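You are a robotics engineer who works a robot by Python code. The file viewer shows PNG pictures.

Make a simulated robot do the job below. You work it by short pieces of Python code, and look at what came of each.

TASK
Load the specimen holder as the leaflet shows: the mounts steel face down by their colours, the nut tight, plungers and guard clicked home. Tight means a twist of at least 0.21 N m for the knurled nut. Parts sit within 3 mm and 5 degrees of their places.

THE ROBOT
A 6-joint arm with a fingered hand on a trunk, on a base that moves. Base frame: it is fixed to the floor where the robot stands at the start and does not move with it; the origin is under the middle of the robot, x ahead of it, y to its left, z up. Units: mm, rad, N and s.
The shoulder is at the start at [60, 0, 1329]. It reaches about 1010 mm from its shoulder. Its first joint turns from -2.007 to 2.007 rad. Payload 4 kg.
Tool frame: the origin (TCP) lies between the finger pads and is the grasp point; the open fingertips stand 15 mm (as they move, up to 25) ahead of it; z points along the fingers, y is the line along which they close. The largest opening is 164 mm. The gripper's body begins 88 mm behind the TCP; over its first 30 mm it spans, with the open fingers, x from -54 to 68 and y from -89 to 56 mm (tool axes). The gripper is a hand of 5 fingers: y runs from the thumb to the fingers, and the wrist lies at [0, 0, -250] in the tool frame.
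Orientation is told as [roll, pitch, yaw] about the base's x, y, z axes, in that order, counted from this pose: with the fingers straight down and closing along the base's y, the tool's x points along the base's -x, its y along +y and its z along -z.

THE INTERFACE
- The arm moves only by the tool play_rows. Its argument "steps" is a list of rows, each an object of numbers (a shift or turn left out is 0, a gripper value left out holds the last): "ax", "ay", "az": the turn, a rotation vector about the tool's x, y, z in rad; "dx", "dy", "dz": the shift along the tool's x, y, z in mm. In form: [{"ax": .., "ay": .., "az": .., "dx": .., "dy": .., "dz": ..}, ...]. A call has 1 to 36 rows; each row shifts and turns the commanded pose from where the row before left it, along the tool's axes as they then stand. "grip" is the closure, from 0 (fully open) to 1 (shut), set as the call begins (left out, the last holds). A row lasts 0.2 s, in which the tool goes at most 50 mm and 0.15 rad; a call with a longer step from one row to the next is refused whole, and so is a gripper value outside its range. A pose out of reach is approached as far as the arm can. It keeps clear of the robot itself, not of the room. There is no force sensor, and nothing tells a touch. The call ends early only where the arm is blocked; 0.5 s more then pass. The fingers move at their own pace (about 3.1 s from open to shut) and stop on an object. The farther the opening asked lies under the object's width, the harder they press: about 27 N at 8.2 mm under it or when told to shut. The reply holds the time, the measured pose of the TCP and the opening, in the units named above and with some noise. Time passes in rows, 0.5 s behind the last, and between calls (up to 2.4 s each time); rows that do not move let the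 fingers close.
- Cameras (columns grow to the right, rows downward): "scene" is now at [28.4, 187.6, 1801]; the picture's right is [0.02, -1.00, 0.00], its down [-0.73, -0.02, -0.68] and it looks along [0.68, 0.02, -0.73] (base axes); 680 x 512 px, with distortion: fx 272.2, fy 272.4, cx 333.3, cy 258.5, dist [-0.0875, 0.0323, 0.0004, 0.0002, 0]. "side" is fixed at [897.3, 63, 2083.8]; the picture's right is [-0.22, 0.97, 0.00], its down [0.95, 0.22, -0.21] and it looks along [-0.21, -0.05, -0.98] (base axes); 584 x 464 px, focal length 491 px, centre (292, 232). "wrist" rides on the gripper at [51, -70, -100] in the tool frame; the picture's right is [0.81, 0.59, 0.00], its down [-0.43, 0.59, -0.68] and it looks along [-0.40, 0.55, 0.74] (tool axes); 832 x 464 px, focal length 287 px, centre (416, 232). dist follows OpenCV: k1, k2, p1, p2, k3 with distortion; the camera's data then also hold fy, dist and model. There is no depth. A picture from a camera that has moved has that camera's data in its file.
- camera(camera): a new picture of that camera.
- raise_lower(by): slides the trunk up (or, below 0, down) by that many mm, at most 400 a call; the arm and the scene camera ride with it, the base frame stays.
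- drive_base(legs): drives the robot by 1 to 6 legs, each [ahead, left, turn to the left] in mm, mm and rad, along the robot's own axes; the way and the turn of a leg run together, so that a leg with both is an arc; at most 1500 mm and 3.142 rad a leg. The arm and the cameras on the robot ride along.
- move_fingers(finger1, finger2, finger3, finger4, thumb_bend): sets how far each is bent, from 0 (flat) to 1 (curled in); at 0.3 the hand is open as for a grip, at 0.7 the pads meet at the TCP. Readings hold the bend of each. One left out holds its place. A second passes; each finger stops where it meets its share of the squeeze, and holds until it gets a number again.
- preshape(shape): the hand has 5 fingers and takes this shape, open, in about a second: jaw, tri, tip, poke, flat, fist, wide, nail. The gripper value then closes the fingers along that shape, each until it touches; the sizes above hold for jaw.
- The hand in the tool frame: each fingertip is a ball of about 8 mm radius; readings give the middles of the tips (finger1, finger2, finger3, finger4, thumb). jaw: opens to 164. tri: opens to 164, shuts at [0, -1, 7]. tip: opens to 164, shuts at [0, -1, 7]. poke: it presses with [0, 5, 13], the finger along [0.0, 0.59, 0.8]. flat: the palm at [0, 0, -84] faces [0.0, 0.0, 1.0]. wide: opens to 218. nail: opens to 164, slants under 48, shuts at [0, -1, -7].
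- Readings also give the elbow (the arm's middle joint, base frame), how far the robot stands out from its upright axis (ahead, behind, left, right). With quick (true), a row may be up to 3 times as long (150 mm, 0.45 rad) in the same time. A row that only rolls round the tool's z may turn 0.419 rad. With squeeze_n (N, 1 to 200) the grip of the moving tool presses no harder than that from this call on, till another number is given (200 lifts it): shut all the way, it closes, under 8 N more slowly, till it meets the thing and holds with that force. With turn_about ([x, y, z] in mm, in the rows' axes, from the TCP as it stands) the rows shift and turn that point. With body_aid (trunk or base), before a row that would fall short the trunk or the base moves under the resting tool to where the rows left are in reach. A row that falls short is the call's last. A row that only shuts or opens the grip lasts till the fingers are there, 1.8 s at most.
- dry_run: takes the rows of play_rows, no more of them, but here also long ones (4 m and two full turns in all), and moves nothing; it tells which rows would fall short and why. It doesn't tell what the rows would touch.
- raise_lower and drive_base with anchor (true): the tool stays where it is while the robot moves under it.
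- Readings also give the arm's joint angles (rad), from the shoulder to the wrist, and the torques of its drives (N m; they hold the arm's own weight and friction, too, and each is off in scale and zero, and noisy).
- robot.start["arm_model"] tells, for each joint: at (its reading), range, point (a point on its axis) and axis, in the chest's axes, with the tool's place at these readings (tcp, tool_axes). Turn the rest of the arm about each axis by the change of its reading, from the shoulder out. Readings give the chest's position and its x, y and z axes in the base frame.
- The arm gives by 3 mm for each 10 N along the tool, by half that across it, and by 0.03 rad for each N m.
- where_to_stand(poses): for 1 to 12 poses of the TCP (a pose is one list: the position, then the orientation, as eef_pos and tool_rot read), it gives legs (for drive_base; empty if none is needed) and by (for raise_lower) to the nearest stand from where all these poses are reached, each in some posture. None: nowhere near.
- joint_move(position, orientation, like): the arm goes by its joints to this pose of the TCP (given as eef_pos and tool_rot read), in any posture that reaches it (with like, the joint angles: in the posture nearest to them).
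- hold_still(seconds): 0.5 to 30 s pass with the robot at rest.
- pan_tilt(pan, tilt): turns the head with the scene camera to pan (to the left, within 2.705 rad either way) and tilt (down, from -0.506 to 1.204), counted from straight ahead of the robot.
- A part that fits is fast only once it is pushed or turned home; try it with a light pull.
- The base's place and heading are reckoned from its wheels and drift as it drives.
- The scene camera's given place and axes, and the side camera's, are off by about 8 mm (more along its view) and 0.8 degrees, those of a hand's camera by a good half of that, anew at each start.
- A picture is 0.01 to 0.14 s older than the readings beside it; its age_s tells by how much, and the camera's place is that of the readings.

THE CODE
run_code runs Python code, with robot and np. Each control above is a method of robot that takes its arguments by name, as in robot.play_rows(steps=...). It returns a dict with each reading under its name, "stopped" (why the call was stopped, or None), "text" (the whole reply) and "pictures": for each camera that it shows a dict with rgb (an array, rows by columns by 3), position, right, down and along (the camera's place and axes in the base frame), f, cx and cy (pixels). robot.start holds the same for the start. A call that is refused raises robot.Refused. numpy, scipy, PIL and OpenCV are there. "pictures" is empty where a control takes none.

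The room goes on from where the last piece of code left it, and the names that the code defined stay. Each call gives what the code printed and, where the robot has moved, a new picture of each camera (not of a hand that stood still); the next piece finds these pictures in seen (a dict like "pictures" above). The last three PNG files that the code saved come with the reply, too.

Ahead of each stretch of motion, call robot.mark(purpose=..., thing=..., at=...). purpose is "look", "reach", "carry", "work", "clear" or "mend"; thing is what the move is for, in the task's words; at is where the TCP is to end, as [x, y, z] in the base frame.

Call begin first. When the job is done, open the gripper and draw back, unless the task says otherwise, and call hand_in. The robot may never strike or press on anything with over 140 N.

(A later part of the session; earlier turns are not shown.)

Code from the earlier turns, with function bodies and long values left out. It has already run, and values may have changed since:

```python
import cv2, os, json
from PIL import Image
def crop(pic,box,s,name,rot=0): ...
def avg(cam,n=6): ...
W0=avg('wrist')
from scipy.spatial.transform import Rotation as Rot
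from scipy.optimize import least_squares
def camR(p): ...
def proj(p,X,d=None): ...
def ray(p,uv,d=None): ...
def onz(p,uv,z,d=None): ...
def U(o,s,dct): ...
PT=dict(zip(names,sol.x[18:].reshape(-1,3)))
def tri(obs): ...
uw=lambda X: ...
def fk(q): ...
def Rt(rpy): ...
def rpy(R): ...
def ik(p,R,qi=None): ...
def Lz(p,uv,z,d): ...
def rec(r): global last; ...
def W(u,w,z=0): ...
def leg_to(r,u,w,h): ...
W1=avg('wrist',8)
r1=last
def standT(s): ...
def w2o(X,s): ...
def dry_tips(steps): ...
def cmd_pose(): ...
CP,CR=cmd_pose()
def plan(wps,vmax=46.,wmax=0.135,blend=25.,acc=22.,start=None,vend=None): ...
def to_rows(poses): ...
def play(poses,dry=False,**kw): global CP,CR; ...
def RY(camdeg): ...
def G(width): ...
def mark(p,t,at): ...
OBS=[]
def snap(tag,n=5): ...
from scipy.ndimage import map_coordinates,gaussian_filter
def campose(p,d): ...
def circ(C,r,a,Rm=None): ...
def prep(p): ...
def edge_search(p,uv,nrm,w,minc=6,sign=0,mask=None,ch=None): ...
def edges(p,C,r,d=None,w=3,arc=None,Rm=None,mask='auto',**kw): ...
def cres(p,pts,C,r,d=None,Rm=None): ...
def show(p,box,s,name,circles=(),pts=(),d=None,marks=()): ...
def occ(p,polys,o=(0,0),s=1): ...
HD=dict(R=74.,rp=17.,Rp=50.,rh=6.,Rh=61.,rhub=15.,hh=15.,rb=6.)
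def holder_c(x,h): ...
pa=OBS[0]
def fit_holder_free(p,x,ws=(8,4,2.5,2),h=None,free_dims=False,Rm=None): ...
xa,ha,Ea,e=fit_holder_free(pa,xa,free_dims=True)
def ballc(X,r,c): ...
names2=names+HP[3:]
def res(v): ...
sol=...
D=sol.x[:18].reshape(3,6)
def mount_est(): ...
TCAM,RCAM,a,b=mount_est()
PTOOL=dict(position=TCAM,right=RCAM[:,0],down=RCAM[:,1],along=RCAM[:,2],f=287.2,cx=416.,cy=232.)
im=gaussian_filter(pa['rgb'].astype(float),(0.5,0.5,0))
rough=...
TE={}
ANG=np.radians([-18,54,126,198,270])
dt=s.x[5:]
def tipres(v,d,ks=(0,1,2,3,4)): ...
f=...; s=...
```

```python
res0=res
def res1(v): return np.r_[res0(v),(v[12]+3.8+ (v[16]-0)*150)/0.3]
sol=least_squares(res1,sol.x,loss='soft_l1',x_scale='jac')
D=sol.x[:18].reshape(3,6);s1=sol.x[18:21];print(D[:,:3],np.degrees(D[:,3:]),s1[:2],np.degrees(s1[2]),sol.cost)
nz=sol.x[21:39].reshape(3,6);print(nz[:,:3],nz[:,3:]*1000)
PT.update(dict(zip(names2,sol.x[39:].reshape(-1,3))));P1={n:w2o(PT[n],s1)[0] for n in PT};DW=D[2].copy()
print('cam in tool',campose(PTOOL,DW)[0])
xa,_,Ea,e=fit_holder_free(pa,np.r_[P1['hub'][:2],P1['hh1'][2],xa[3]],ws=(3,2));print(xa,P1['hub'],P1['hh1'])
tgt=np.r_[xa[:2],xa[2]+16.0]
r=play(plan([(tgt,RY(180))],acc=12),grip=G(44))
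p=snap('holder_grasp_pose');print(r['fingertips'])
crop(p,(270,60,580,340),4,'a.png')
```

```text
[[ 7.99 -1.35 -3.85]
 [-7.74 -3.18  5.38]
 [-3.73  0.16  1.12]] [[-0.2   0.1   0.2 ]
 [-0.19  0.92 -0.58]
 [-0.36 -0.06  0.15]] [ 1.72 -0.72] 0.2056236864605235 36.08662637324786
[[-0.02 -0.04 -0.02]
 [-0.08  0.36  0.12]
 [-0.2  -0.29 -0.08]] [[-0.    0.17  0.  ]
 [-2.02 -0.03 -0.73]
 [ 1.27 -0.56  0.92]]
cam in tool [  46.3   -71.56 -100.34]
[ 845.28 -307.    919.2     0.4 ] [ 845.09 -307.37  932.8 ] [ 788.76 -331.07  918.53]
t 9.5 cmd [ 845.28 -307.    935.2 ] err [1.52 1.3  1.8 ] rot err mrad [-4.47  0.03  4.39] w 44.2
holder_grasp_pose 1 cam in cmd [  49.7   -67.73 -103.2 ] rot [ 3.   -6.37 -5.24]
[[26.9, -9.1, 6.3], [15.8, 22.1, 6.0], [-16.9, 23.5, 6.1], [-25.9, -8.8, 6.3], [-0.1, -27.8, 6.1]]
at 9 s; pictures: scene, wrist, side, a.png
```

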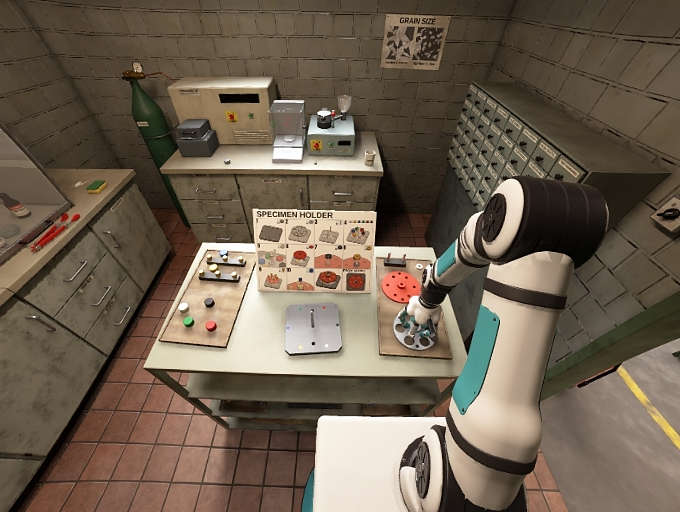

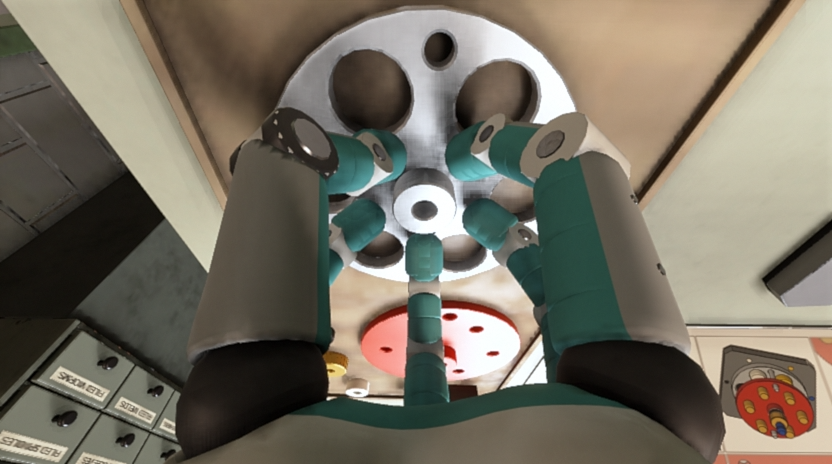

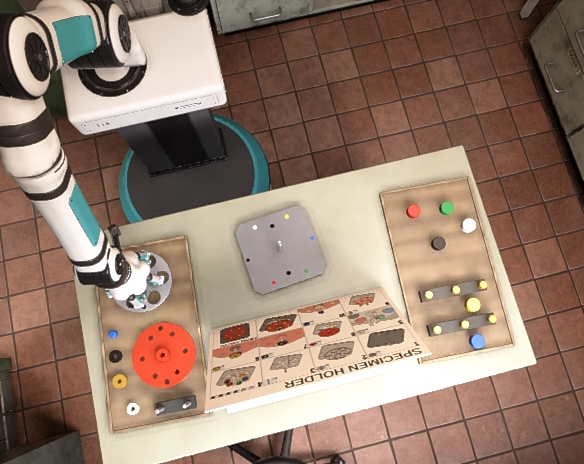

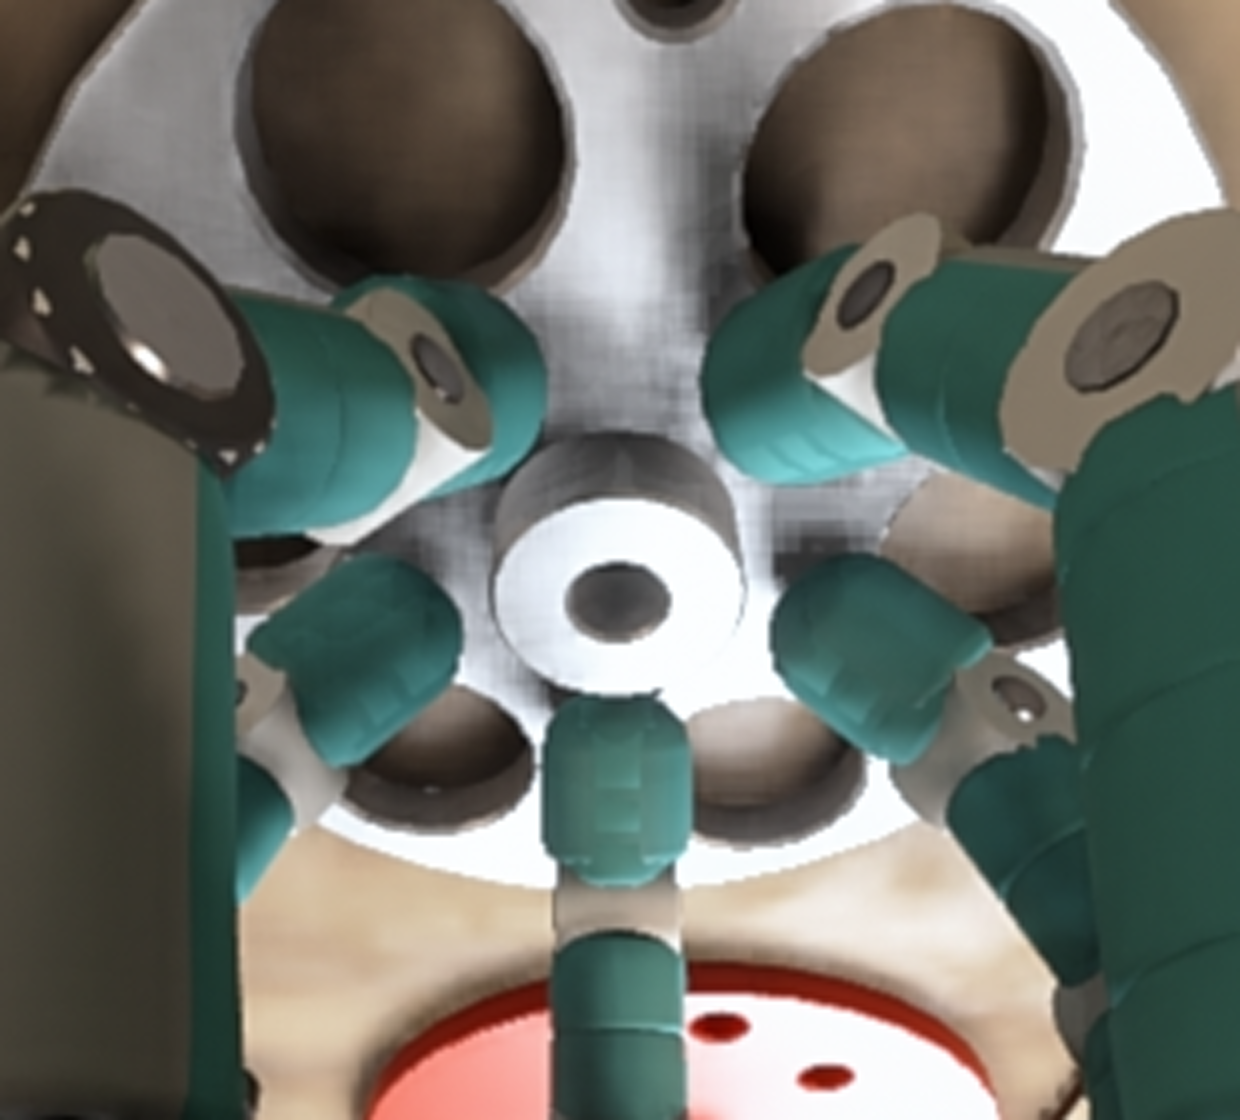

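```python
pb=OBS[1]
occ(pb,[[(0,230),(60,180),(230,280),(400,270),(550,380),(480,470),(330,550),(235,535),(240,630),(400,550),(470,630),(350,770),(240,900),(240,1120),(0,1120)],[(1240,200),(1090,255),(930,205),(695,370),(760,490),(920,460),(1055,510),(1060,720),(990,640),(860,545),(765,630),(890,770),(1060,1000),(1240,1120)],[(535,690),(700,690),(700,1120),(545,1120)]],(270,60),4)
xb2,hb2,Eb2,e=fit_holder_free(pb,xa,ws=(6,4,2.5,2));print(xb2,xa,e)
def intool(p,X):
    R=camR(p)@RCAM.T;o=p['position']-R@TCAM
    return (np.atleast_2d(X)-o)@R
def toolpose(p):
    R=camR(p)@RCAM.T;return p['position']-R@TCAM,R
print('in tool',intool(pb,xb2[:3]),intool(pa,xa[:3]))
print(toolpose(pb)[0],pb['read']['eef_pos'],toolpose(pa)[0],pa['read']['eef_pos'])
print(last['joint torques'],last['chest position'],last['chest axes'])
show(pb,(260,0,600,300),4,'a.png',holder_c(xb2,HD),Eb2)
q=cmd_pose();print(q[0],rpy(q[1])*1000,rpy(CR)*1000)
```

```text
[ 845.69 -306.25  919.28    0.4 ] [ 845.28 -307.    919.2     0.4 ] 0.4032476525847896
in tool [[ 0.3  -1.28 18.03]] [[-1.15  5.89 61.54]]
[ 846.5  -305.14  937.31] [846.8, -305.7, 937.0] [ 841.48 -311.42  980.76] [841.2, -311.3, 981.8]
[0.91, -15.03, 0.01, -4.59, 0.04, -0.01, 0.05] [379.7, -442.4, 1258.5] [[0.8975, 0.441, -0.0008], [-0.441, 0.8975, -0.0006], [0.0004, 0.0009, 1.0]]
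[ 845.6  -307.34  935.16] [   0.06   -0.12 -472.38] [   0.      0.   -472.39]
at 9 s; pictures: scene, wrist, side, a.png
```

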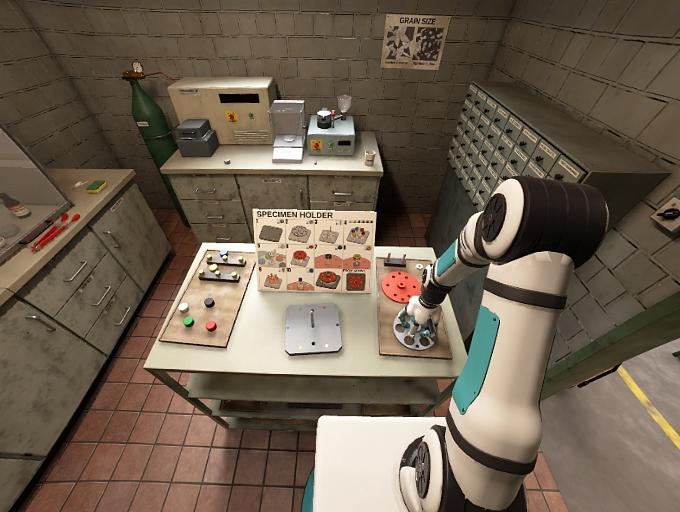

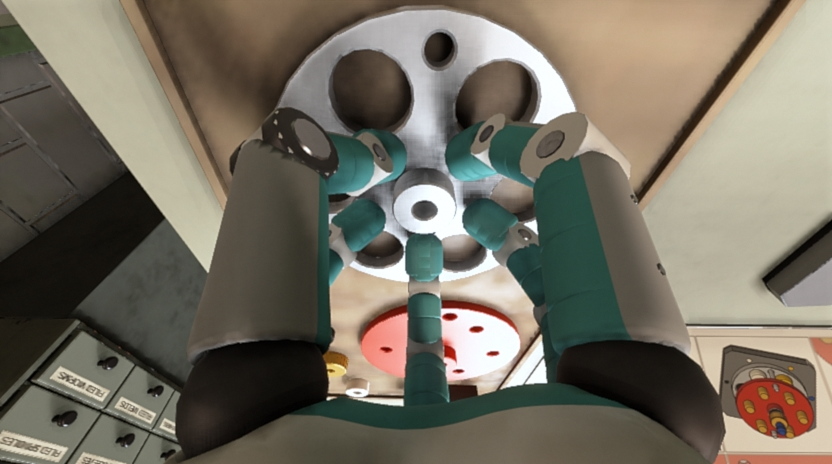

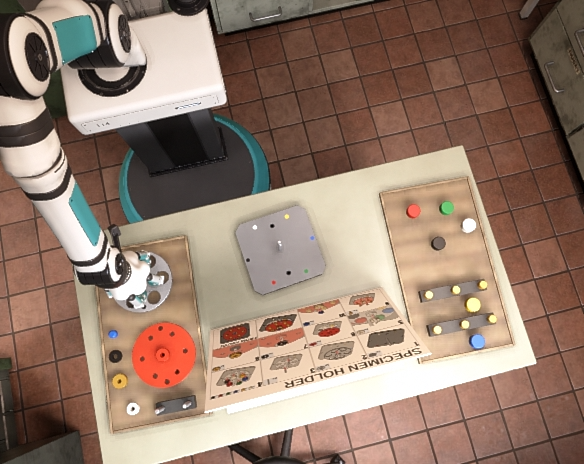

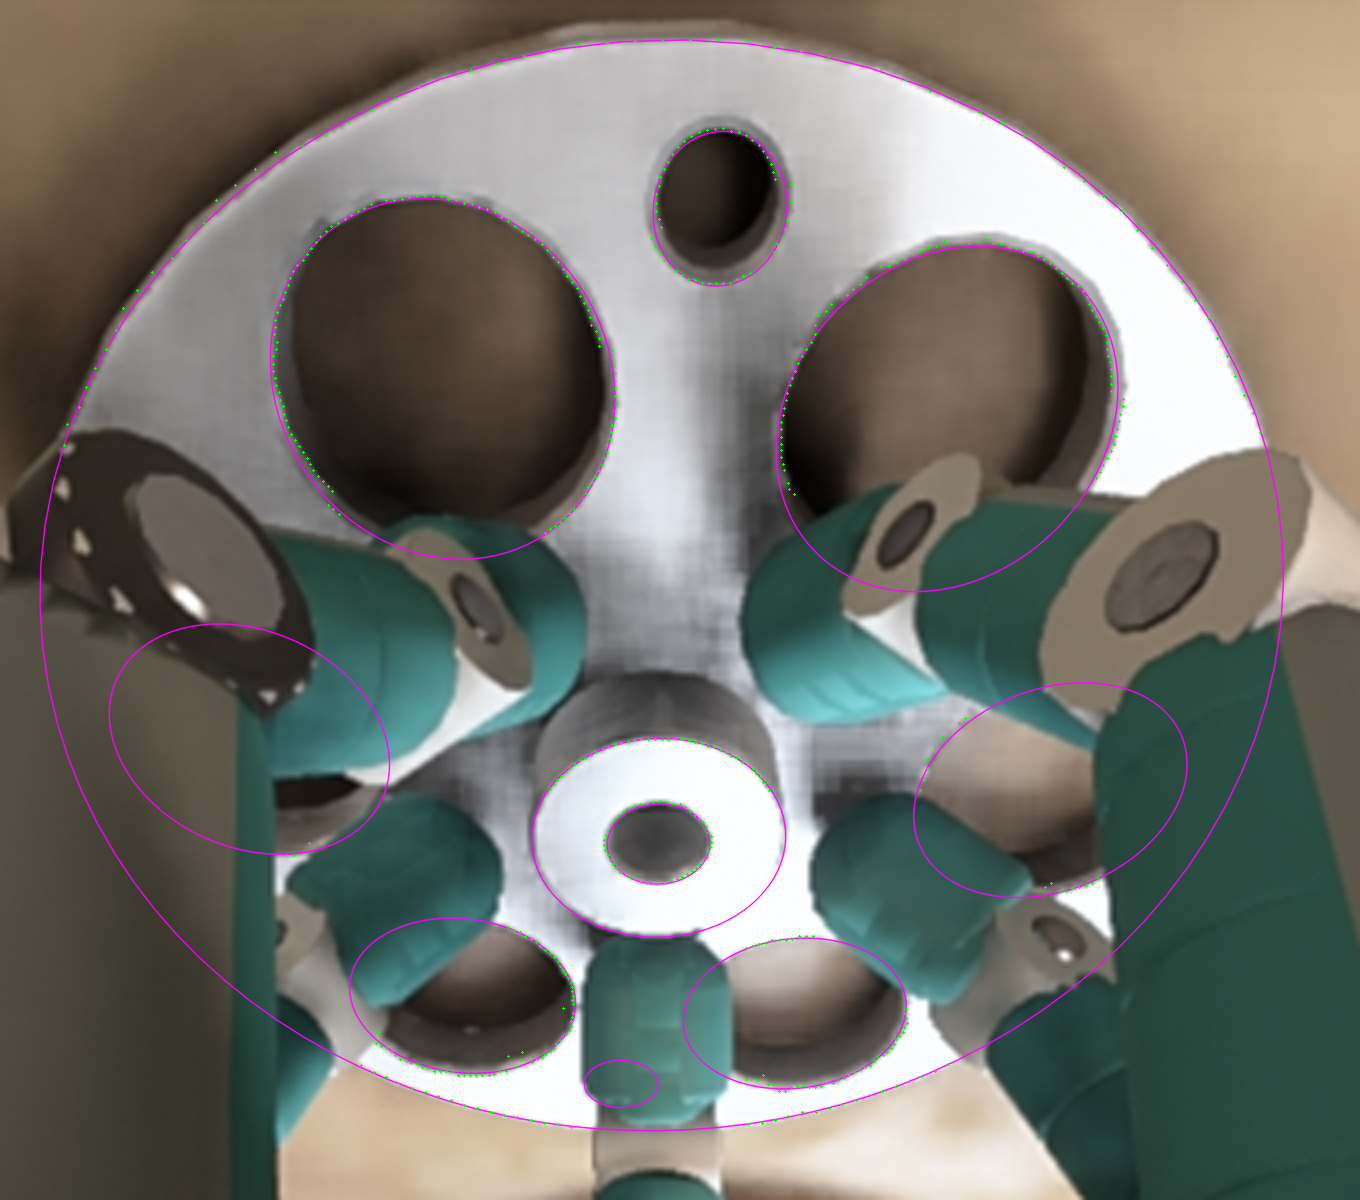

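```python
def still(n): return [(CP.copy(),CR.copy())]*n
tgt=CP+CR@np.array([0.3,-1.28,0])+[0,0,2.5]
r=play([(tgt,CR)]*4,grip=G(16))
p=snap('holder_gripped');print(r['fingertips'],r['joint torques'])
pc=p;pc['occ']=pb['occ']
x,_,E,e=fit_holder_free(pc,xb2,ws=(4,2.5,2));print(x,e,intool(pc,x[:3]))
show(pc,(260,0,600,300),4,'a.png')
```

```text
t 10.6 cmd [ 844.43 -308.    937.7 ] err [ 1.67  0.5  -0.  ] rot err mrad [-2.69 -0.87  2.39] w 29.5
holder_gripped 2 cam in cmd [ 49.37 -70.03 -99.7 ] rot [ 2.98 -5.26 -4.06]
[[18.7, -6.2, 5.2], [12.4, 16.0, 4.5], [-11.7, 16.5, 5.1], [-18.5, -6.5, 5.3], [0.7, -19.3, 4.8]] [1.91, -18.61, 0.78, -5.49, -0.23, 0.13, 0.08]
[ 844.01 -308.54  919.05    0.4 ] 0.417712647070848 [[ 0.74 -0.46 17.2 ]]
at 11 s; pictures: scene, wrist, side, a.png
```

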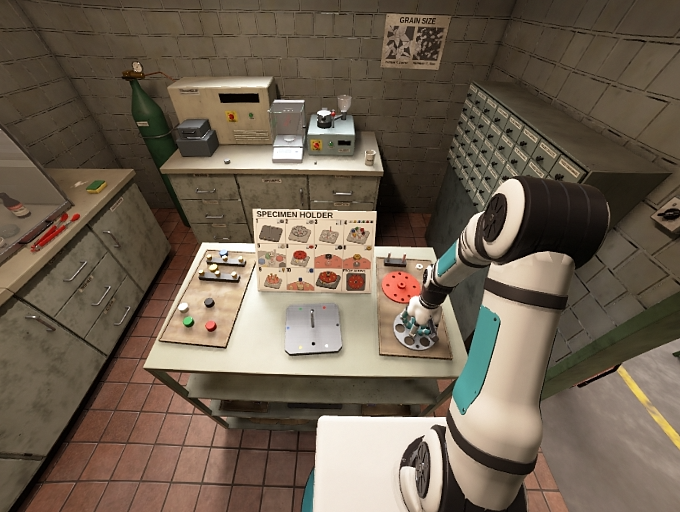

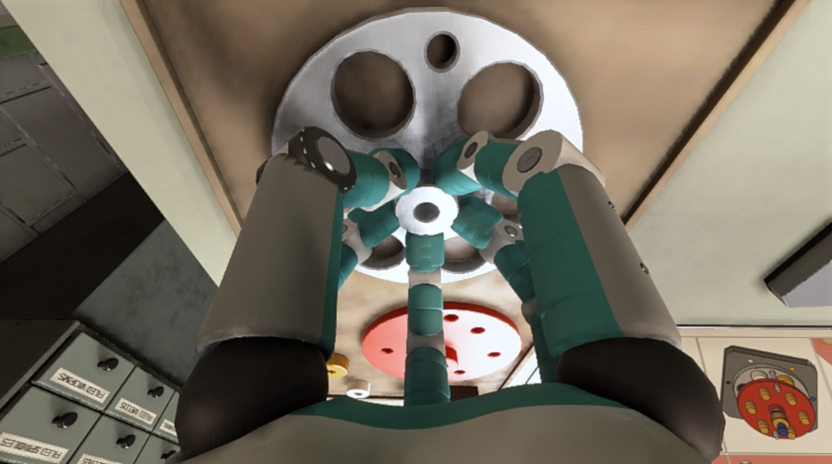

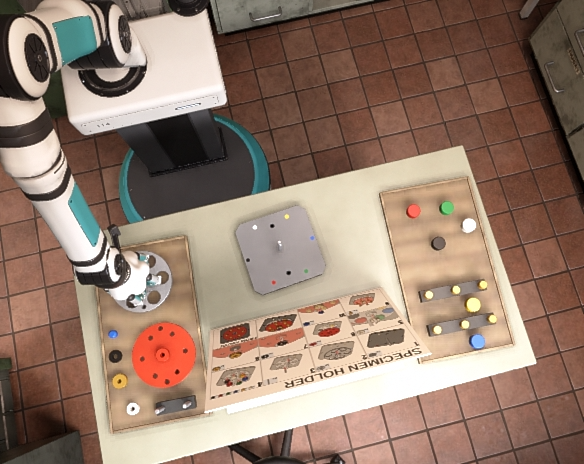

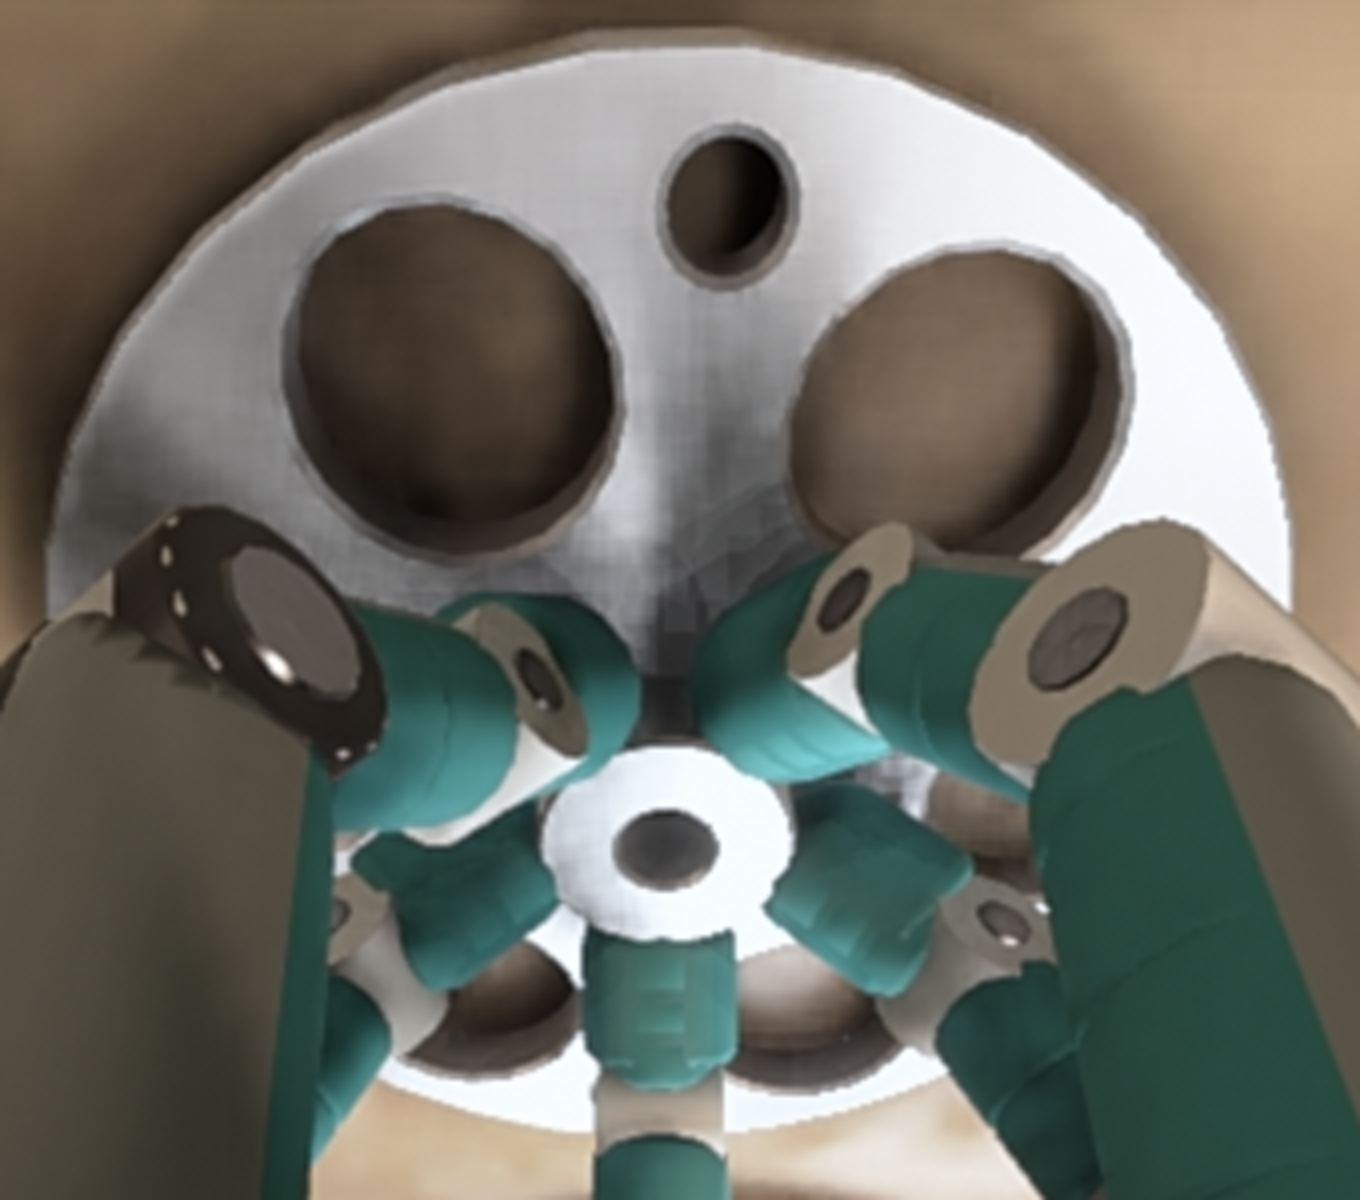

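```python
def fake(pos,R):
    Rc=R@RCAM;return dict(position=np.array(pos)+R@TCAM,right=Rc[:,0],down=Rc[:,1],along=Rc[:,2],f=287.2,cx=416.,cy=232.)
BP=['dw','dy','db','dg','dr','dk','hA','hB','stud','studb']
im=pc['rgb'].copy()
for (u,w,z,b),col in [((680,-480,1060,189),(255,0,0)),((660,-500,1060,160),(0,255,0)),((621,-318,1055,189),(0,0,255))]:
    q=proj(fake(W(u,w,z),RY(b)),np.array([P1[n] for n in BP]),DW)
    for n,k in zip(BP,q):
        cv2.circle(im,tuple(int(v) for v in k),2,col,-1);cv2.putText(im,n,(int(k[0])+3,int(k[1])),0,0.35,col)
Image.fromarray(cv2.resize(im,None,fx=1.7,fy=1.7)).save('a.png')
```

```text
at 11 s; pictures: a.png
```

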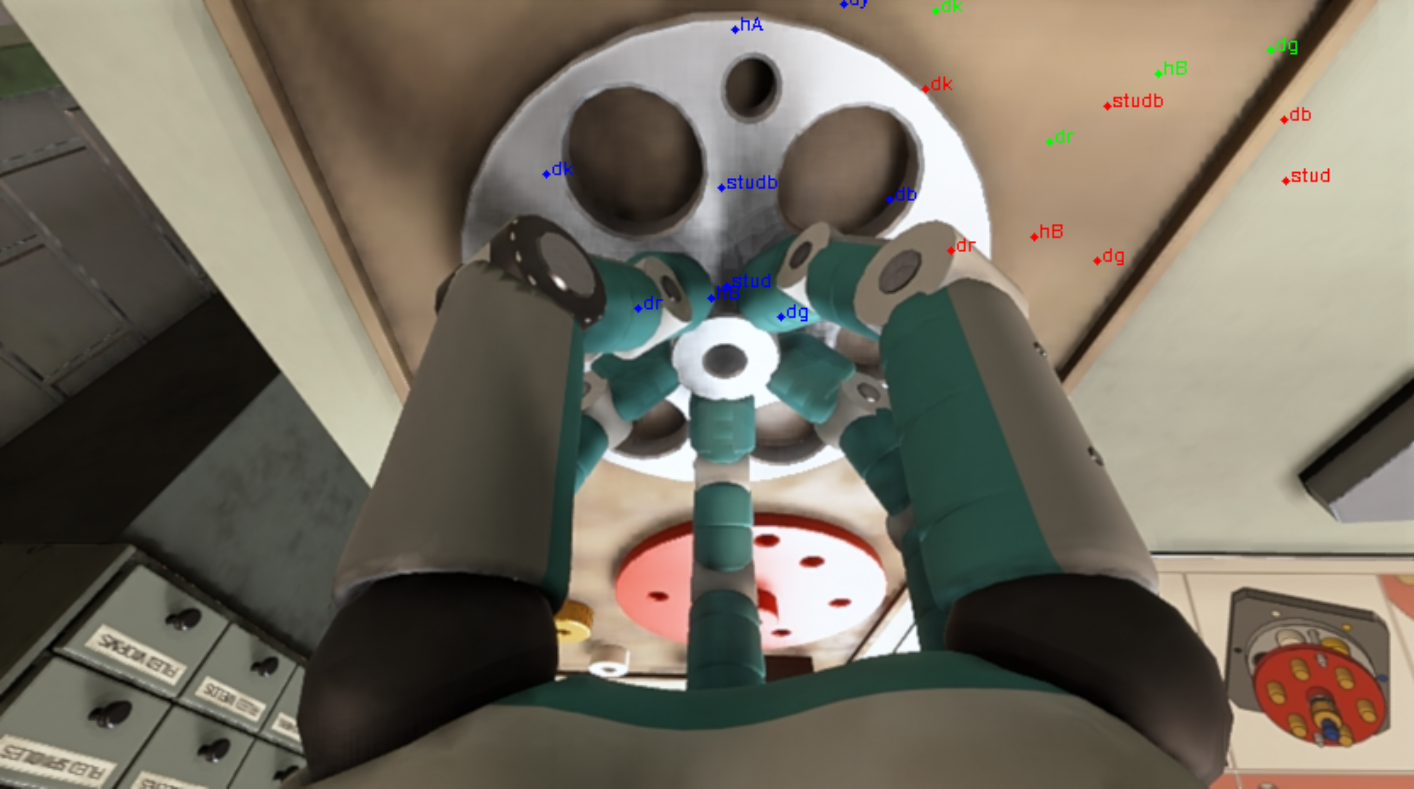

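```python
mark('carry','holder disc',np.r_[P1['stud'][:2],945])
r=play(plan([(CP+[0,0,70],RY(180)),(W(648,-490,1052),RY(186))],blend=45,acc=14))
p=snap('holder_carry');print(r['fingertips'],r['joint torques'])
show(p,(480,0,832,300),4,'a.png',marks=[P1[n] for n in BP])
```

```text
t 12.8 cmd [ 799.49 -144.31 1052.  ] err [-0.39 -0.89  0.5 ] rot err mrad [-2.02 -2.44 -4.33] w 29.1
holder_carry 3 cam in cmd [  51.2   -69.86 -100.9 ] rot [ 2.37 -5.03  3.5 ]
[[16.7, -5.0, 4.3], [10.4, 14.7, 4.3], [-10.1, 14.7, 3.9], [-16.2, -5.6, 4.5], [-0.6, -16.9, 3.8]] [1.76, -20.37, 0.81, -11.46, 0.06, 0.07, 0.02]
at 13 s; pictures: scene, wrist, side, a.png
```

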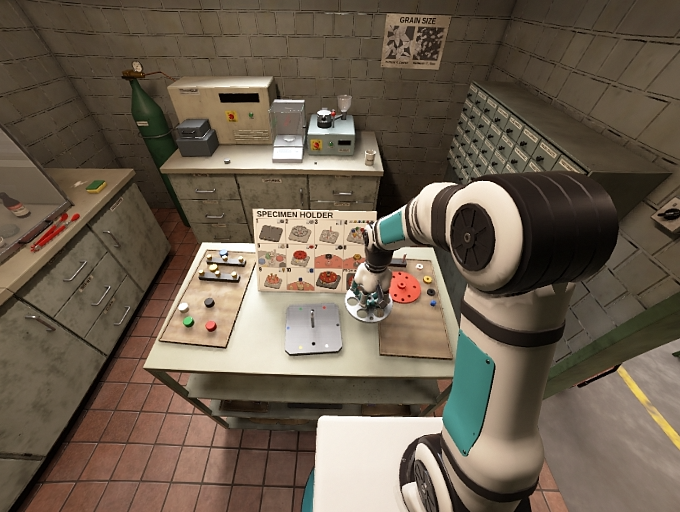

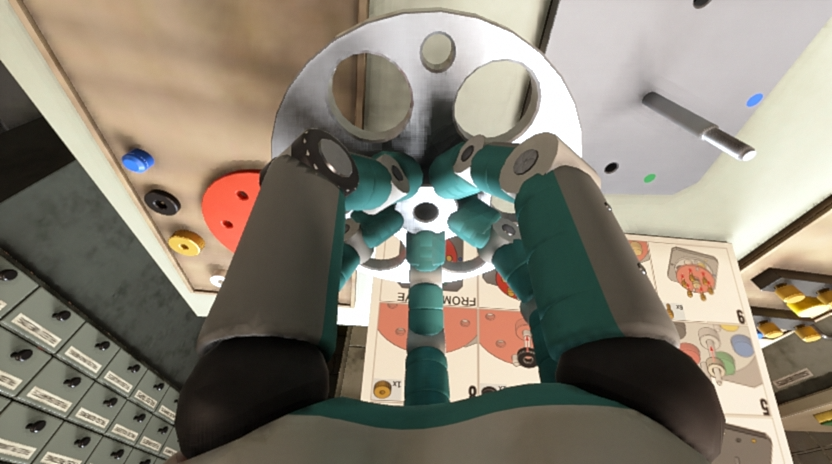

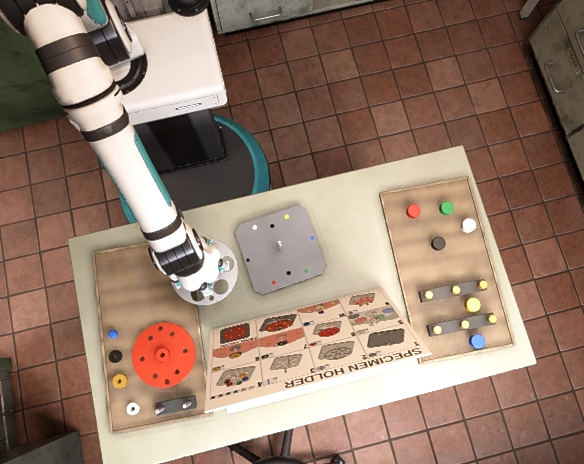

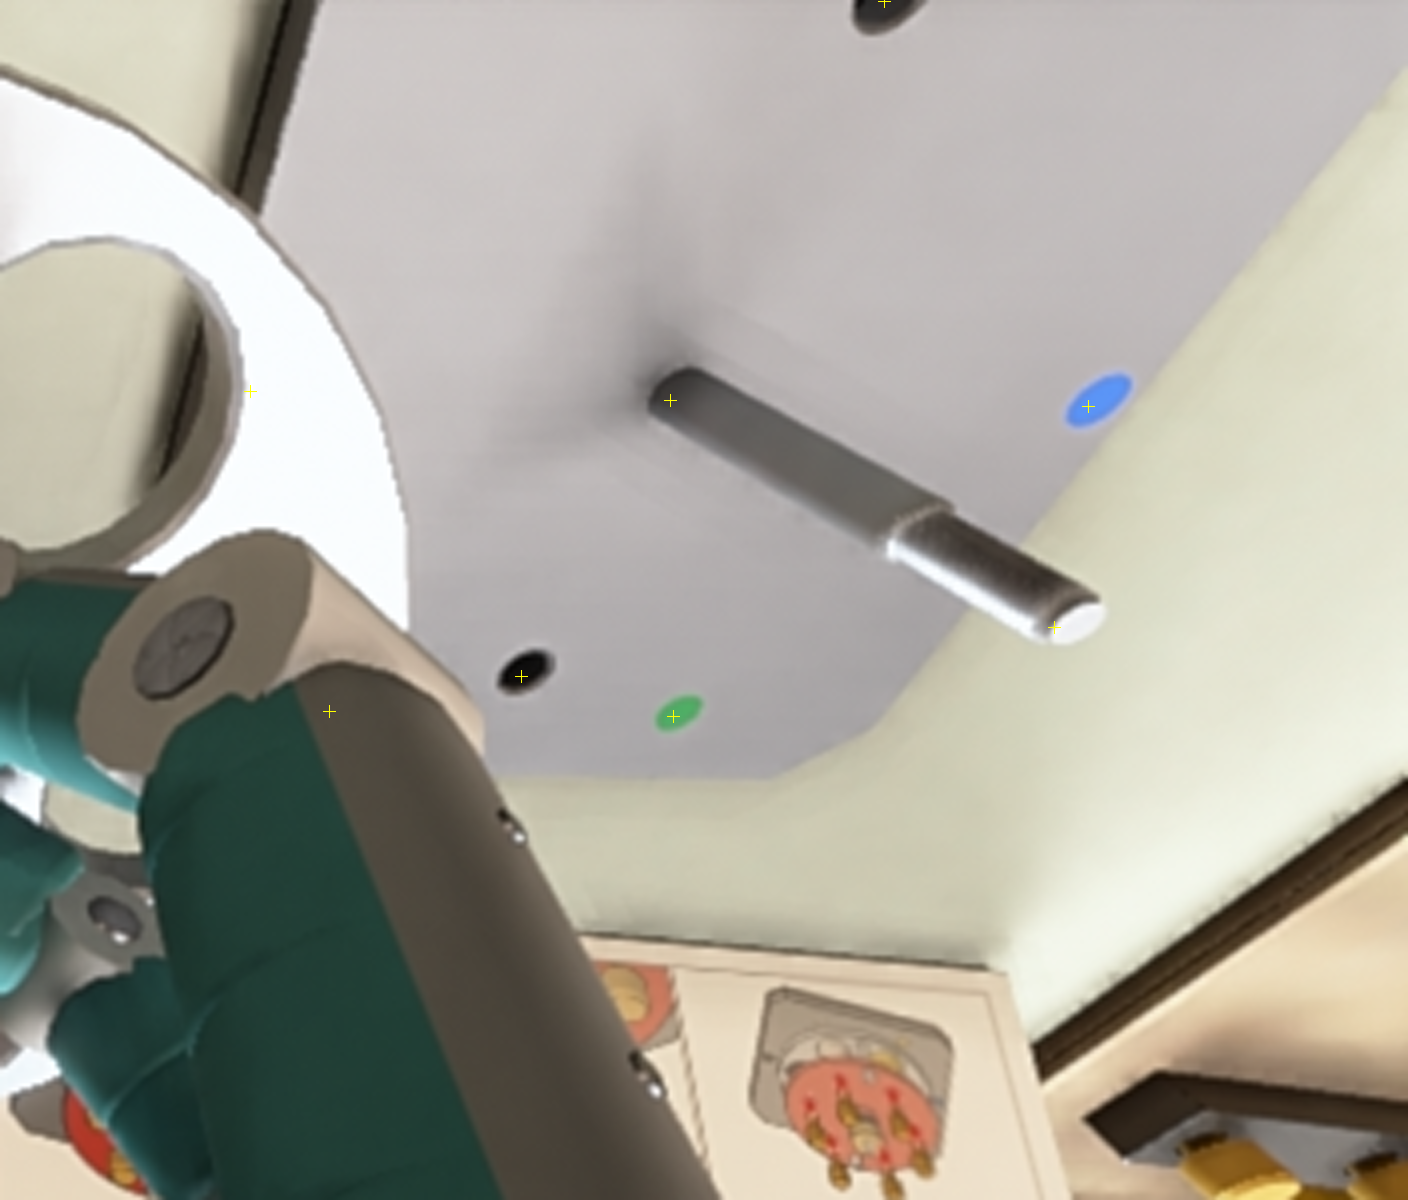

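```python
pd=OBS[3]
def cfit(p,C,r,d=None,ws=(3,2,1.5),uv0=None,free_r=True,minpts=8,**kw):
    "fit a level circle at fixed height; gives centre, radius, its pixel, edge points"
    d=DW if d is None else d;C=np.array(C,float)
    if uv0 is not None: C=onz(p,uv0,C[2],d)
    for w in ws:
        E=edges(p,C,r,d,w=w,**kw)
        if len(E)<minpts: return None
        s=least_squares(lambda v:cres(p,E,np.r_[v[:2],C[2]],v[2] if free_r else r,d),np.r_[C[:2],r],loss='cauchy',f_scale=0.5)
        C=np.r_[s.x[:2],C[2]];r=s.x[2] if free_r else r
    return C,r,tuple(proj(p,C,d)[0]),E,float(np.median(np.abs(s.fun)))
oD=U((480,0),4,dict(hB=(526,672),dg=(679,713),db=(1099,400),stud=(1080,622)))
out=[]
for n in oD:
    f=cfit(pd,P1[n],4.5 if n!='stud' else 3,uv0=oD[n],ws=(2,1.5,1.5),mask=None,**(dict(sign=-1) if n=='stud' else {}));print(n,f[0],f[1],f[2],f[4]);out.append(f)
    if n!='stud': oD[n]=f[2]
f=cfit(pd,P1['hA'],5.5,uv0=(480+890/4,0),ws=(2,2),mask=None,free_r=False,minpts=5);print(f[:3]);out.append(f)
show(pd,(590,0,790,200),6,'a.png',[(f[0],f[1]) for f in out],[f[3] for f in out])
crop(pd,(100,130,260,310),7,'b.png')
crop(pd,(620,230,832,464),5,'c.png',2)
```

```text
hB [748.4   31.4  917.57] 5.282657967145099 (np.float64(611.1192192952485), np.float64(168.02722480883045)) 0.13052992224157606
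dg [735.3   72.28 917.62] 4.671152901158232 (np.float64(649.6136600077755), np.float64(178.31896157131422)) 0.07265637312912984
db [652.62  69.94 917.65] 4.788512416558346 (np.float64(754.6435120213673), np.float64(100.21376282412024)) 0.07805249163652482
stud [ 695.71    1.81 1007.79] 3.0390251841904945 (np.float64(749.4691476313656), np.float64(156.02647855532274)) 0.15070750222233992
(array([644.39, -32.37, 917.6 ]), 5.5, (np.float64(703.8034024949999), np.float64(-2.2050017231864274)))
at 13 s; pictures: a.png, b.png, c.png
```

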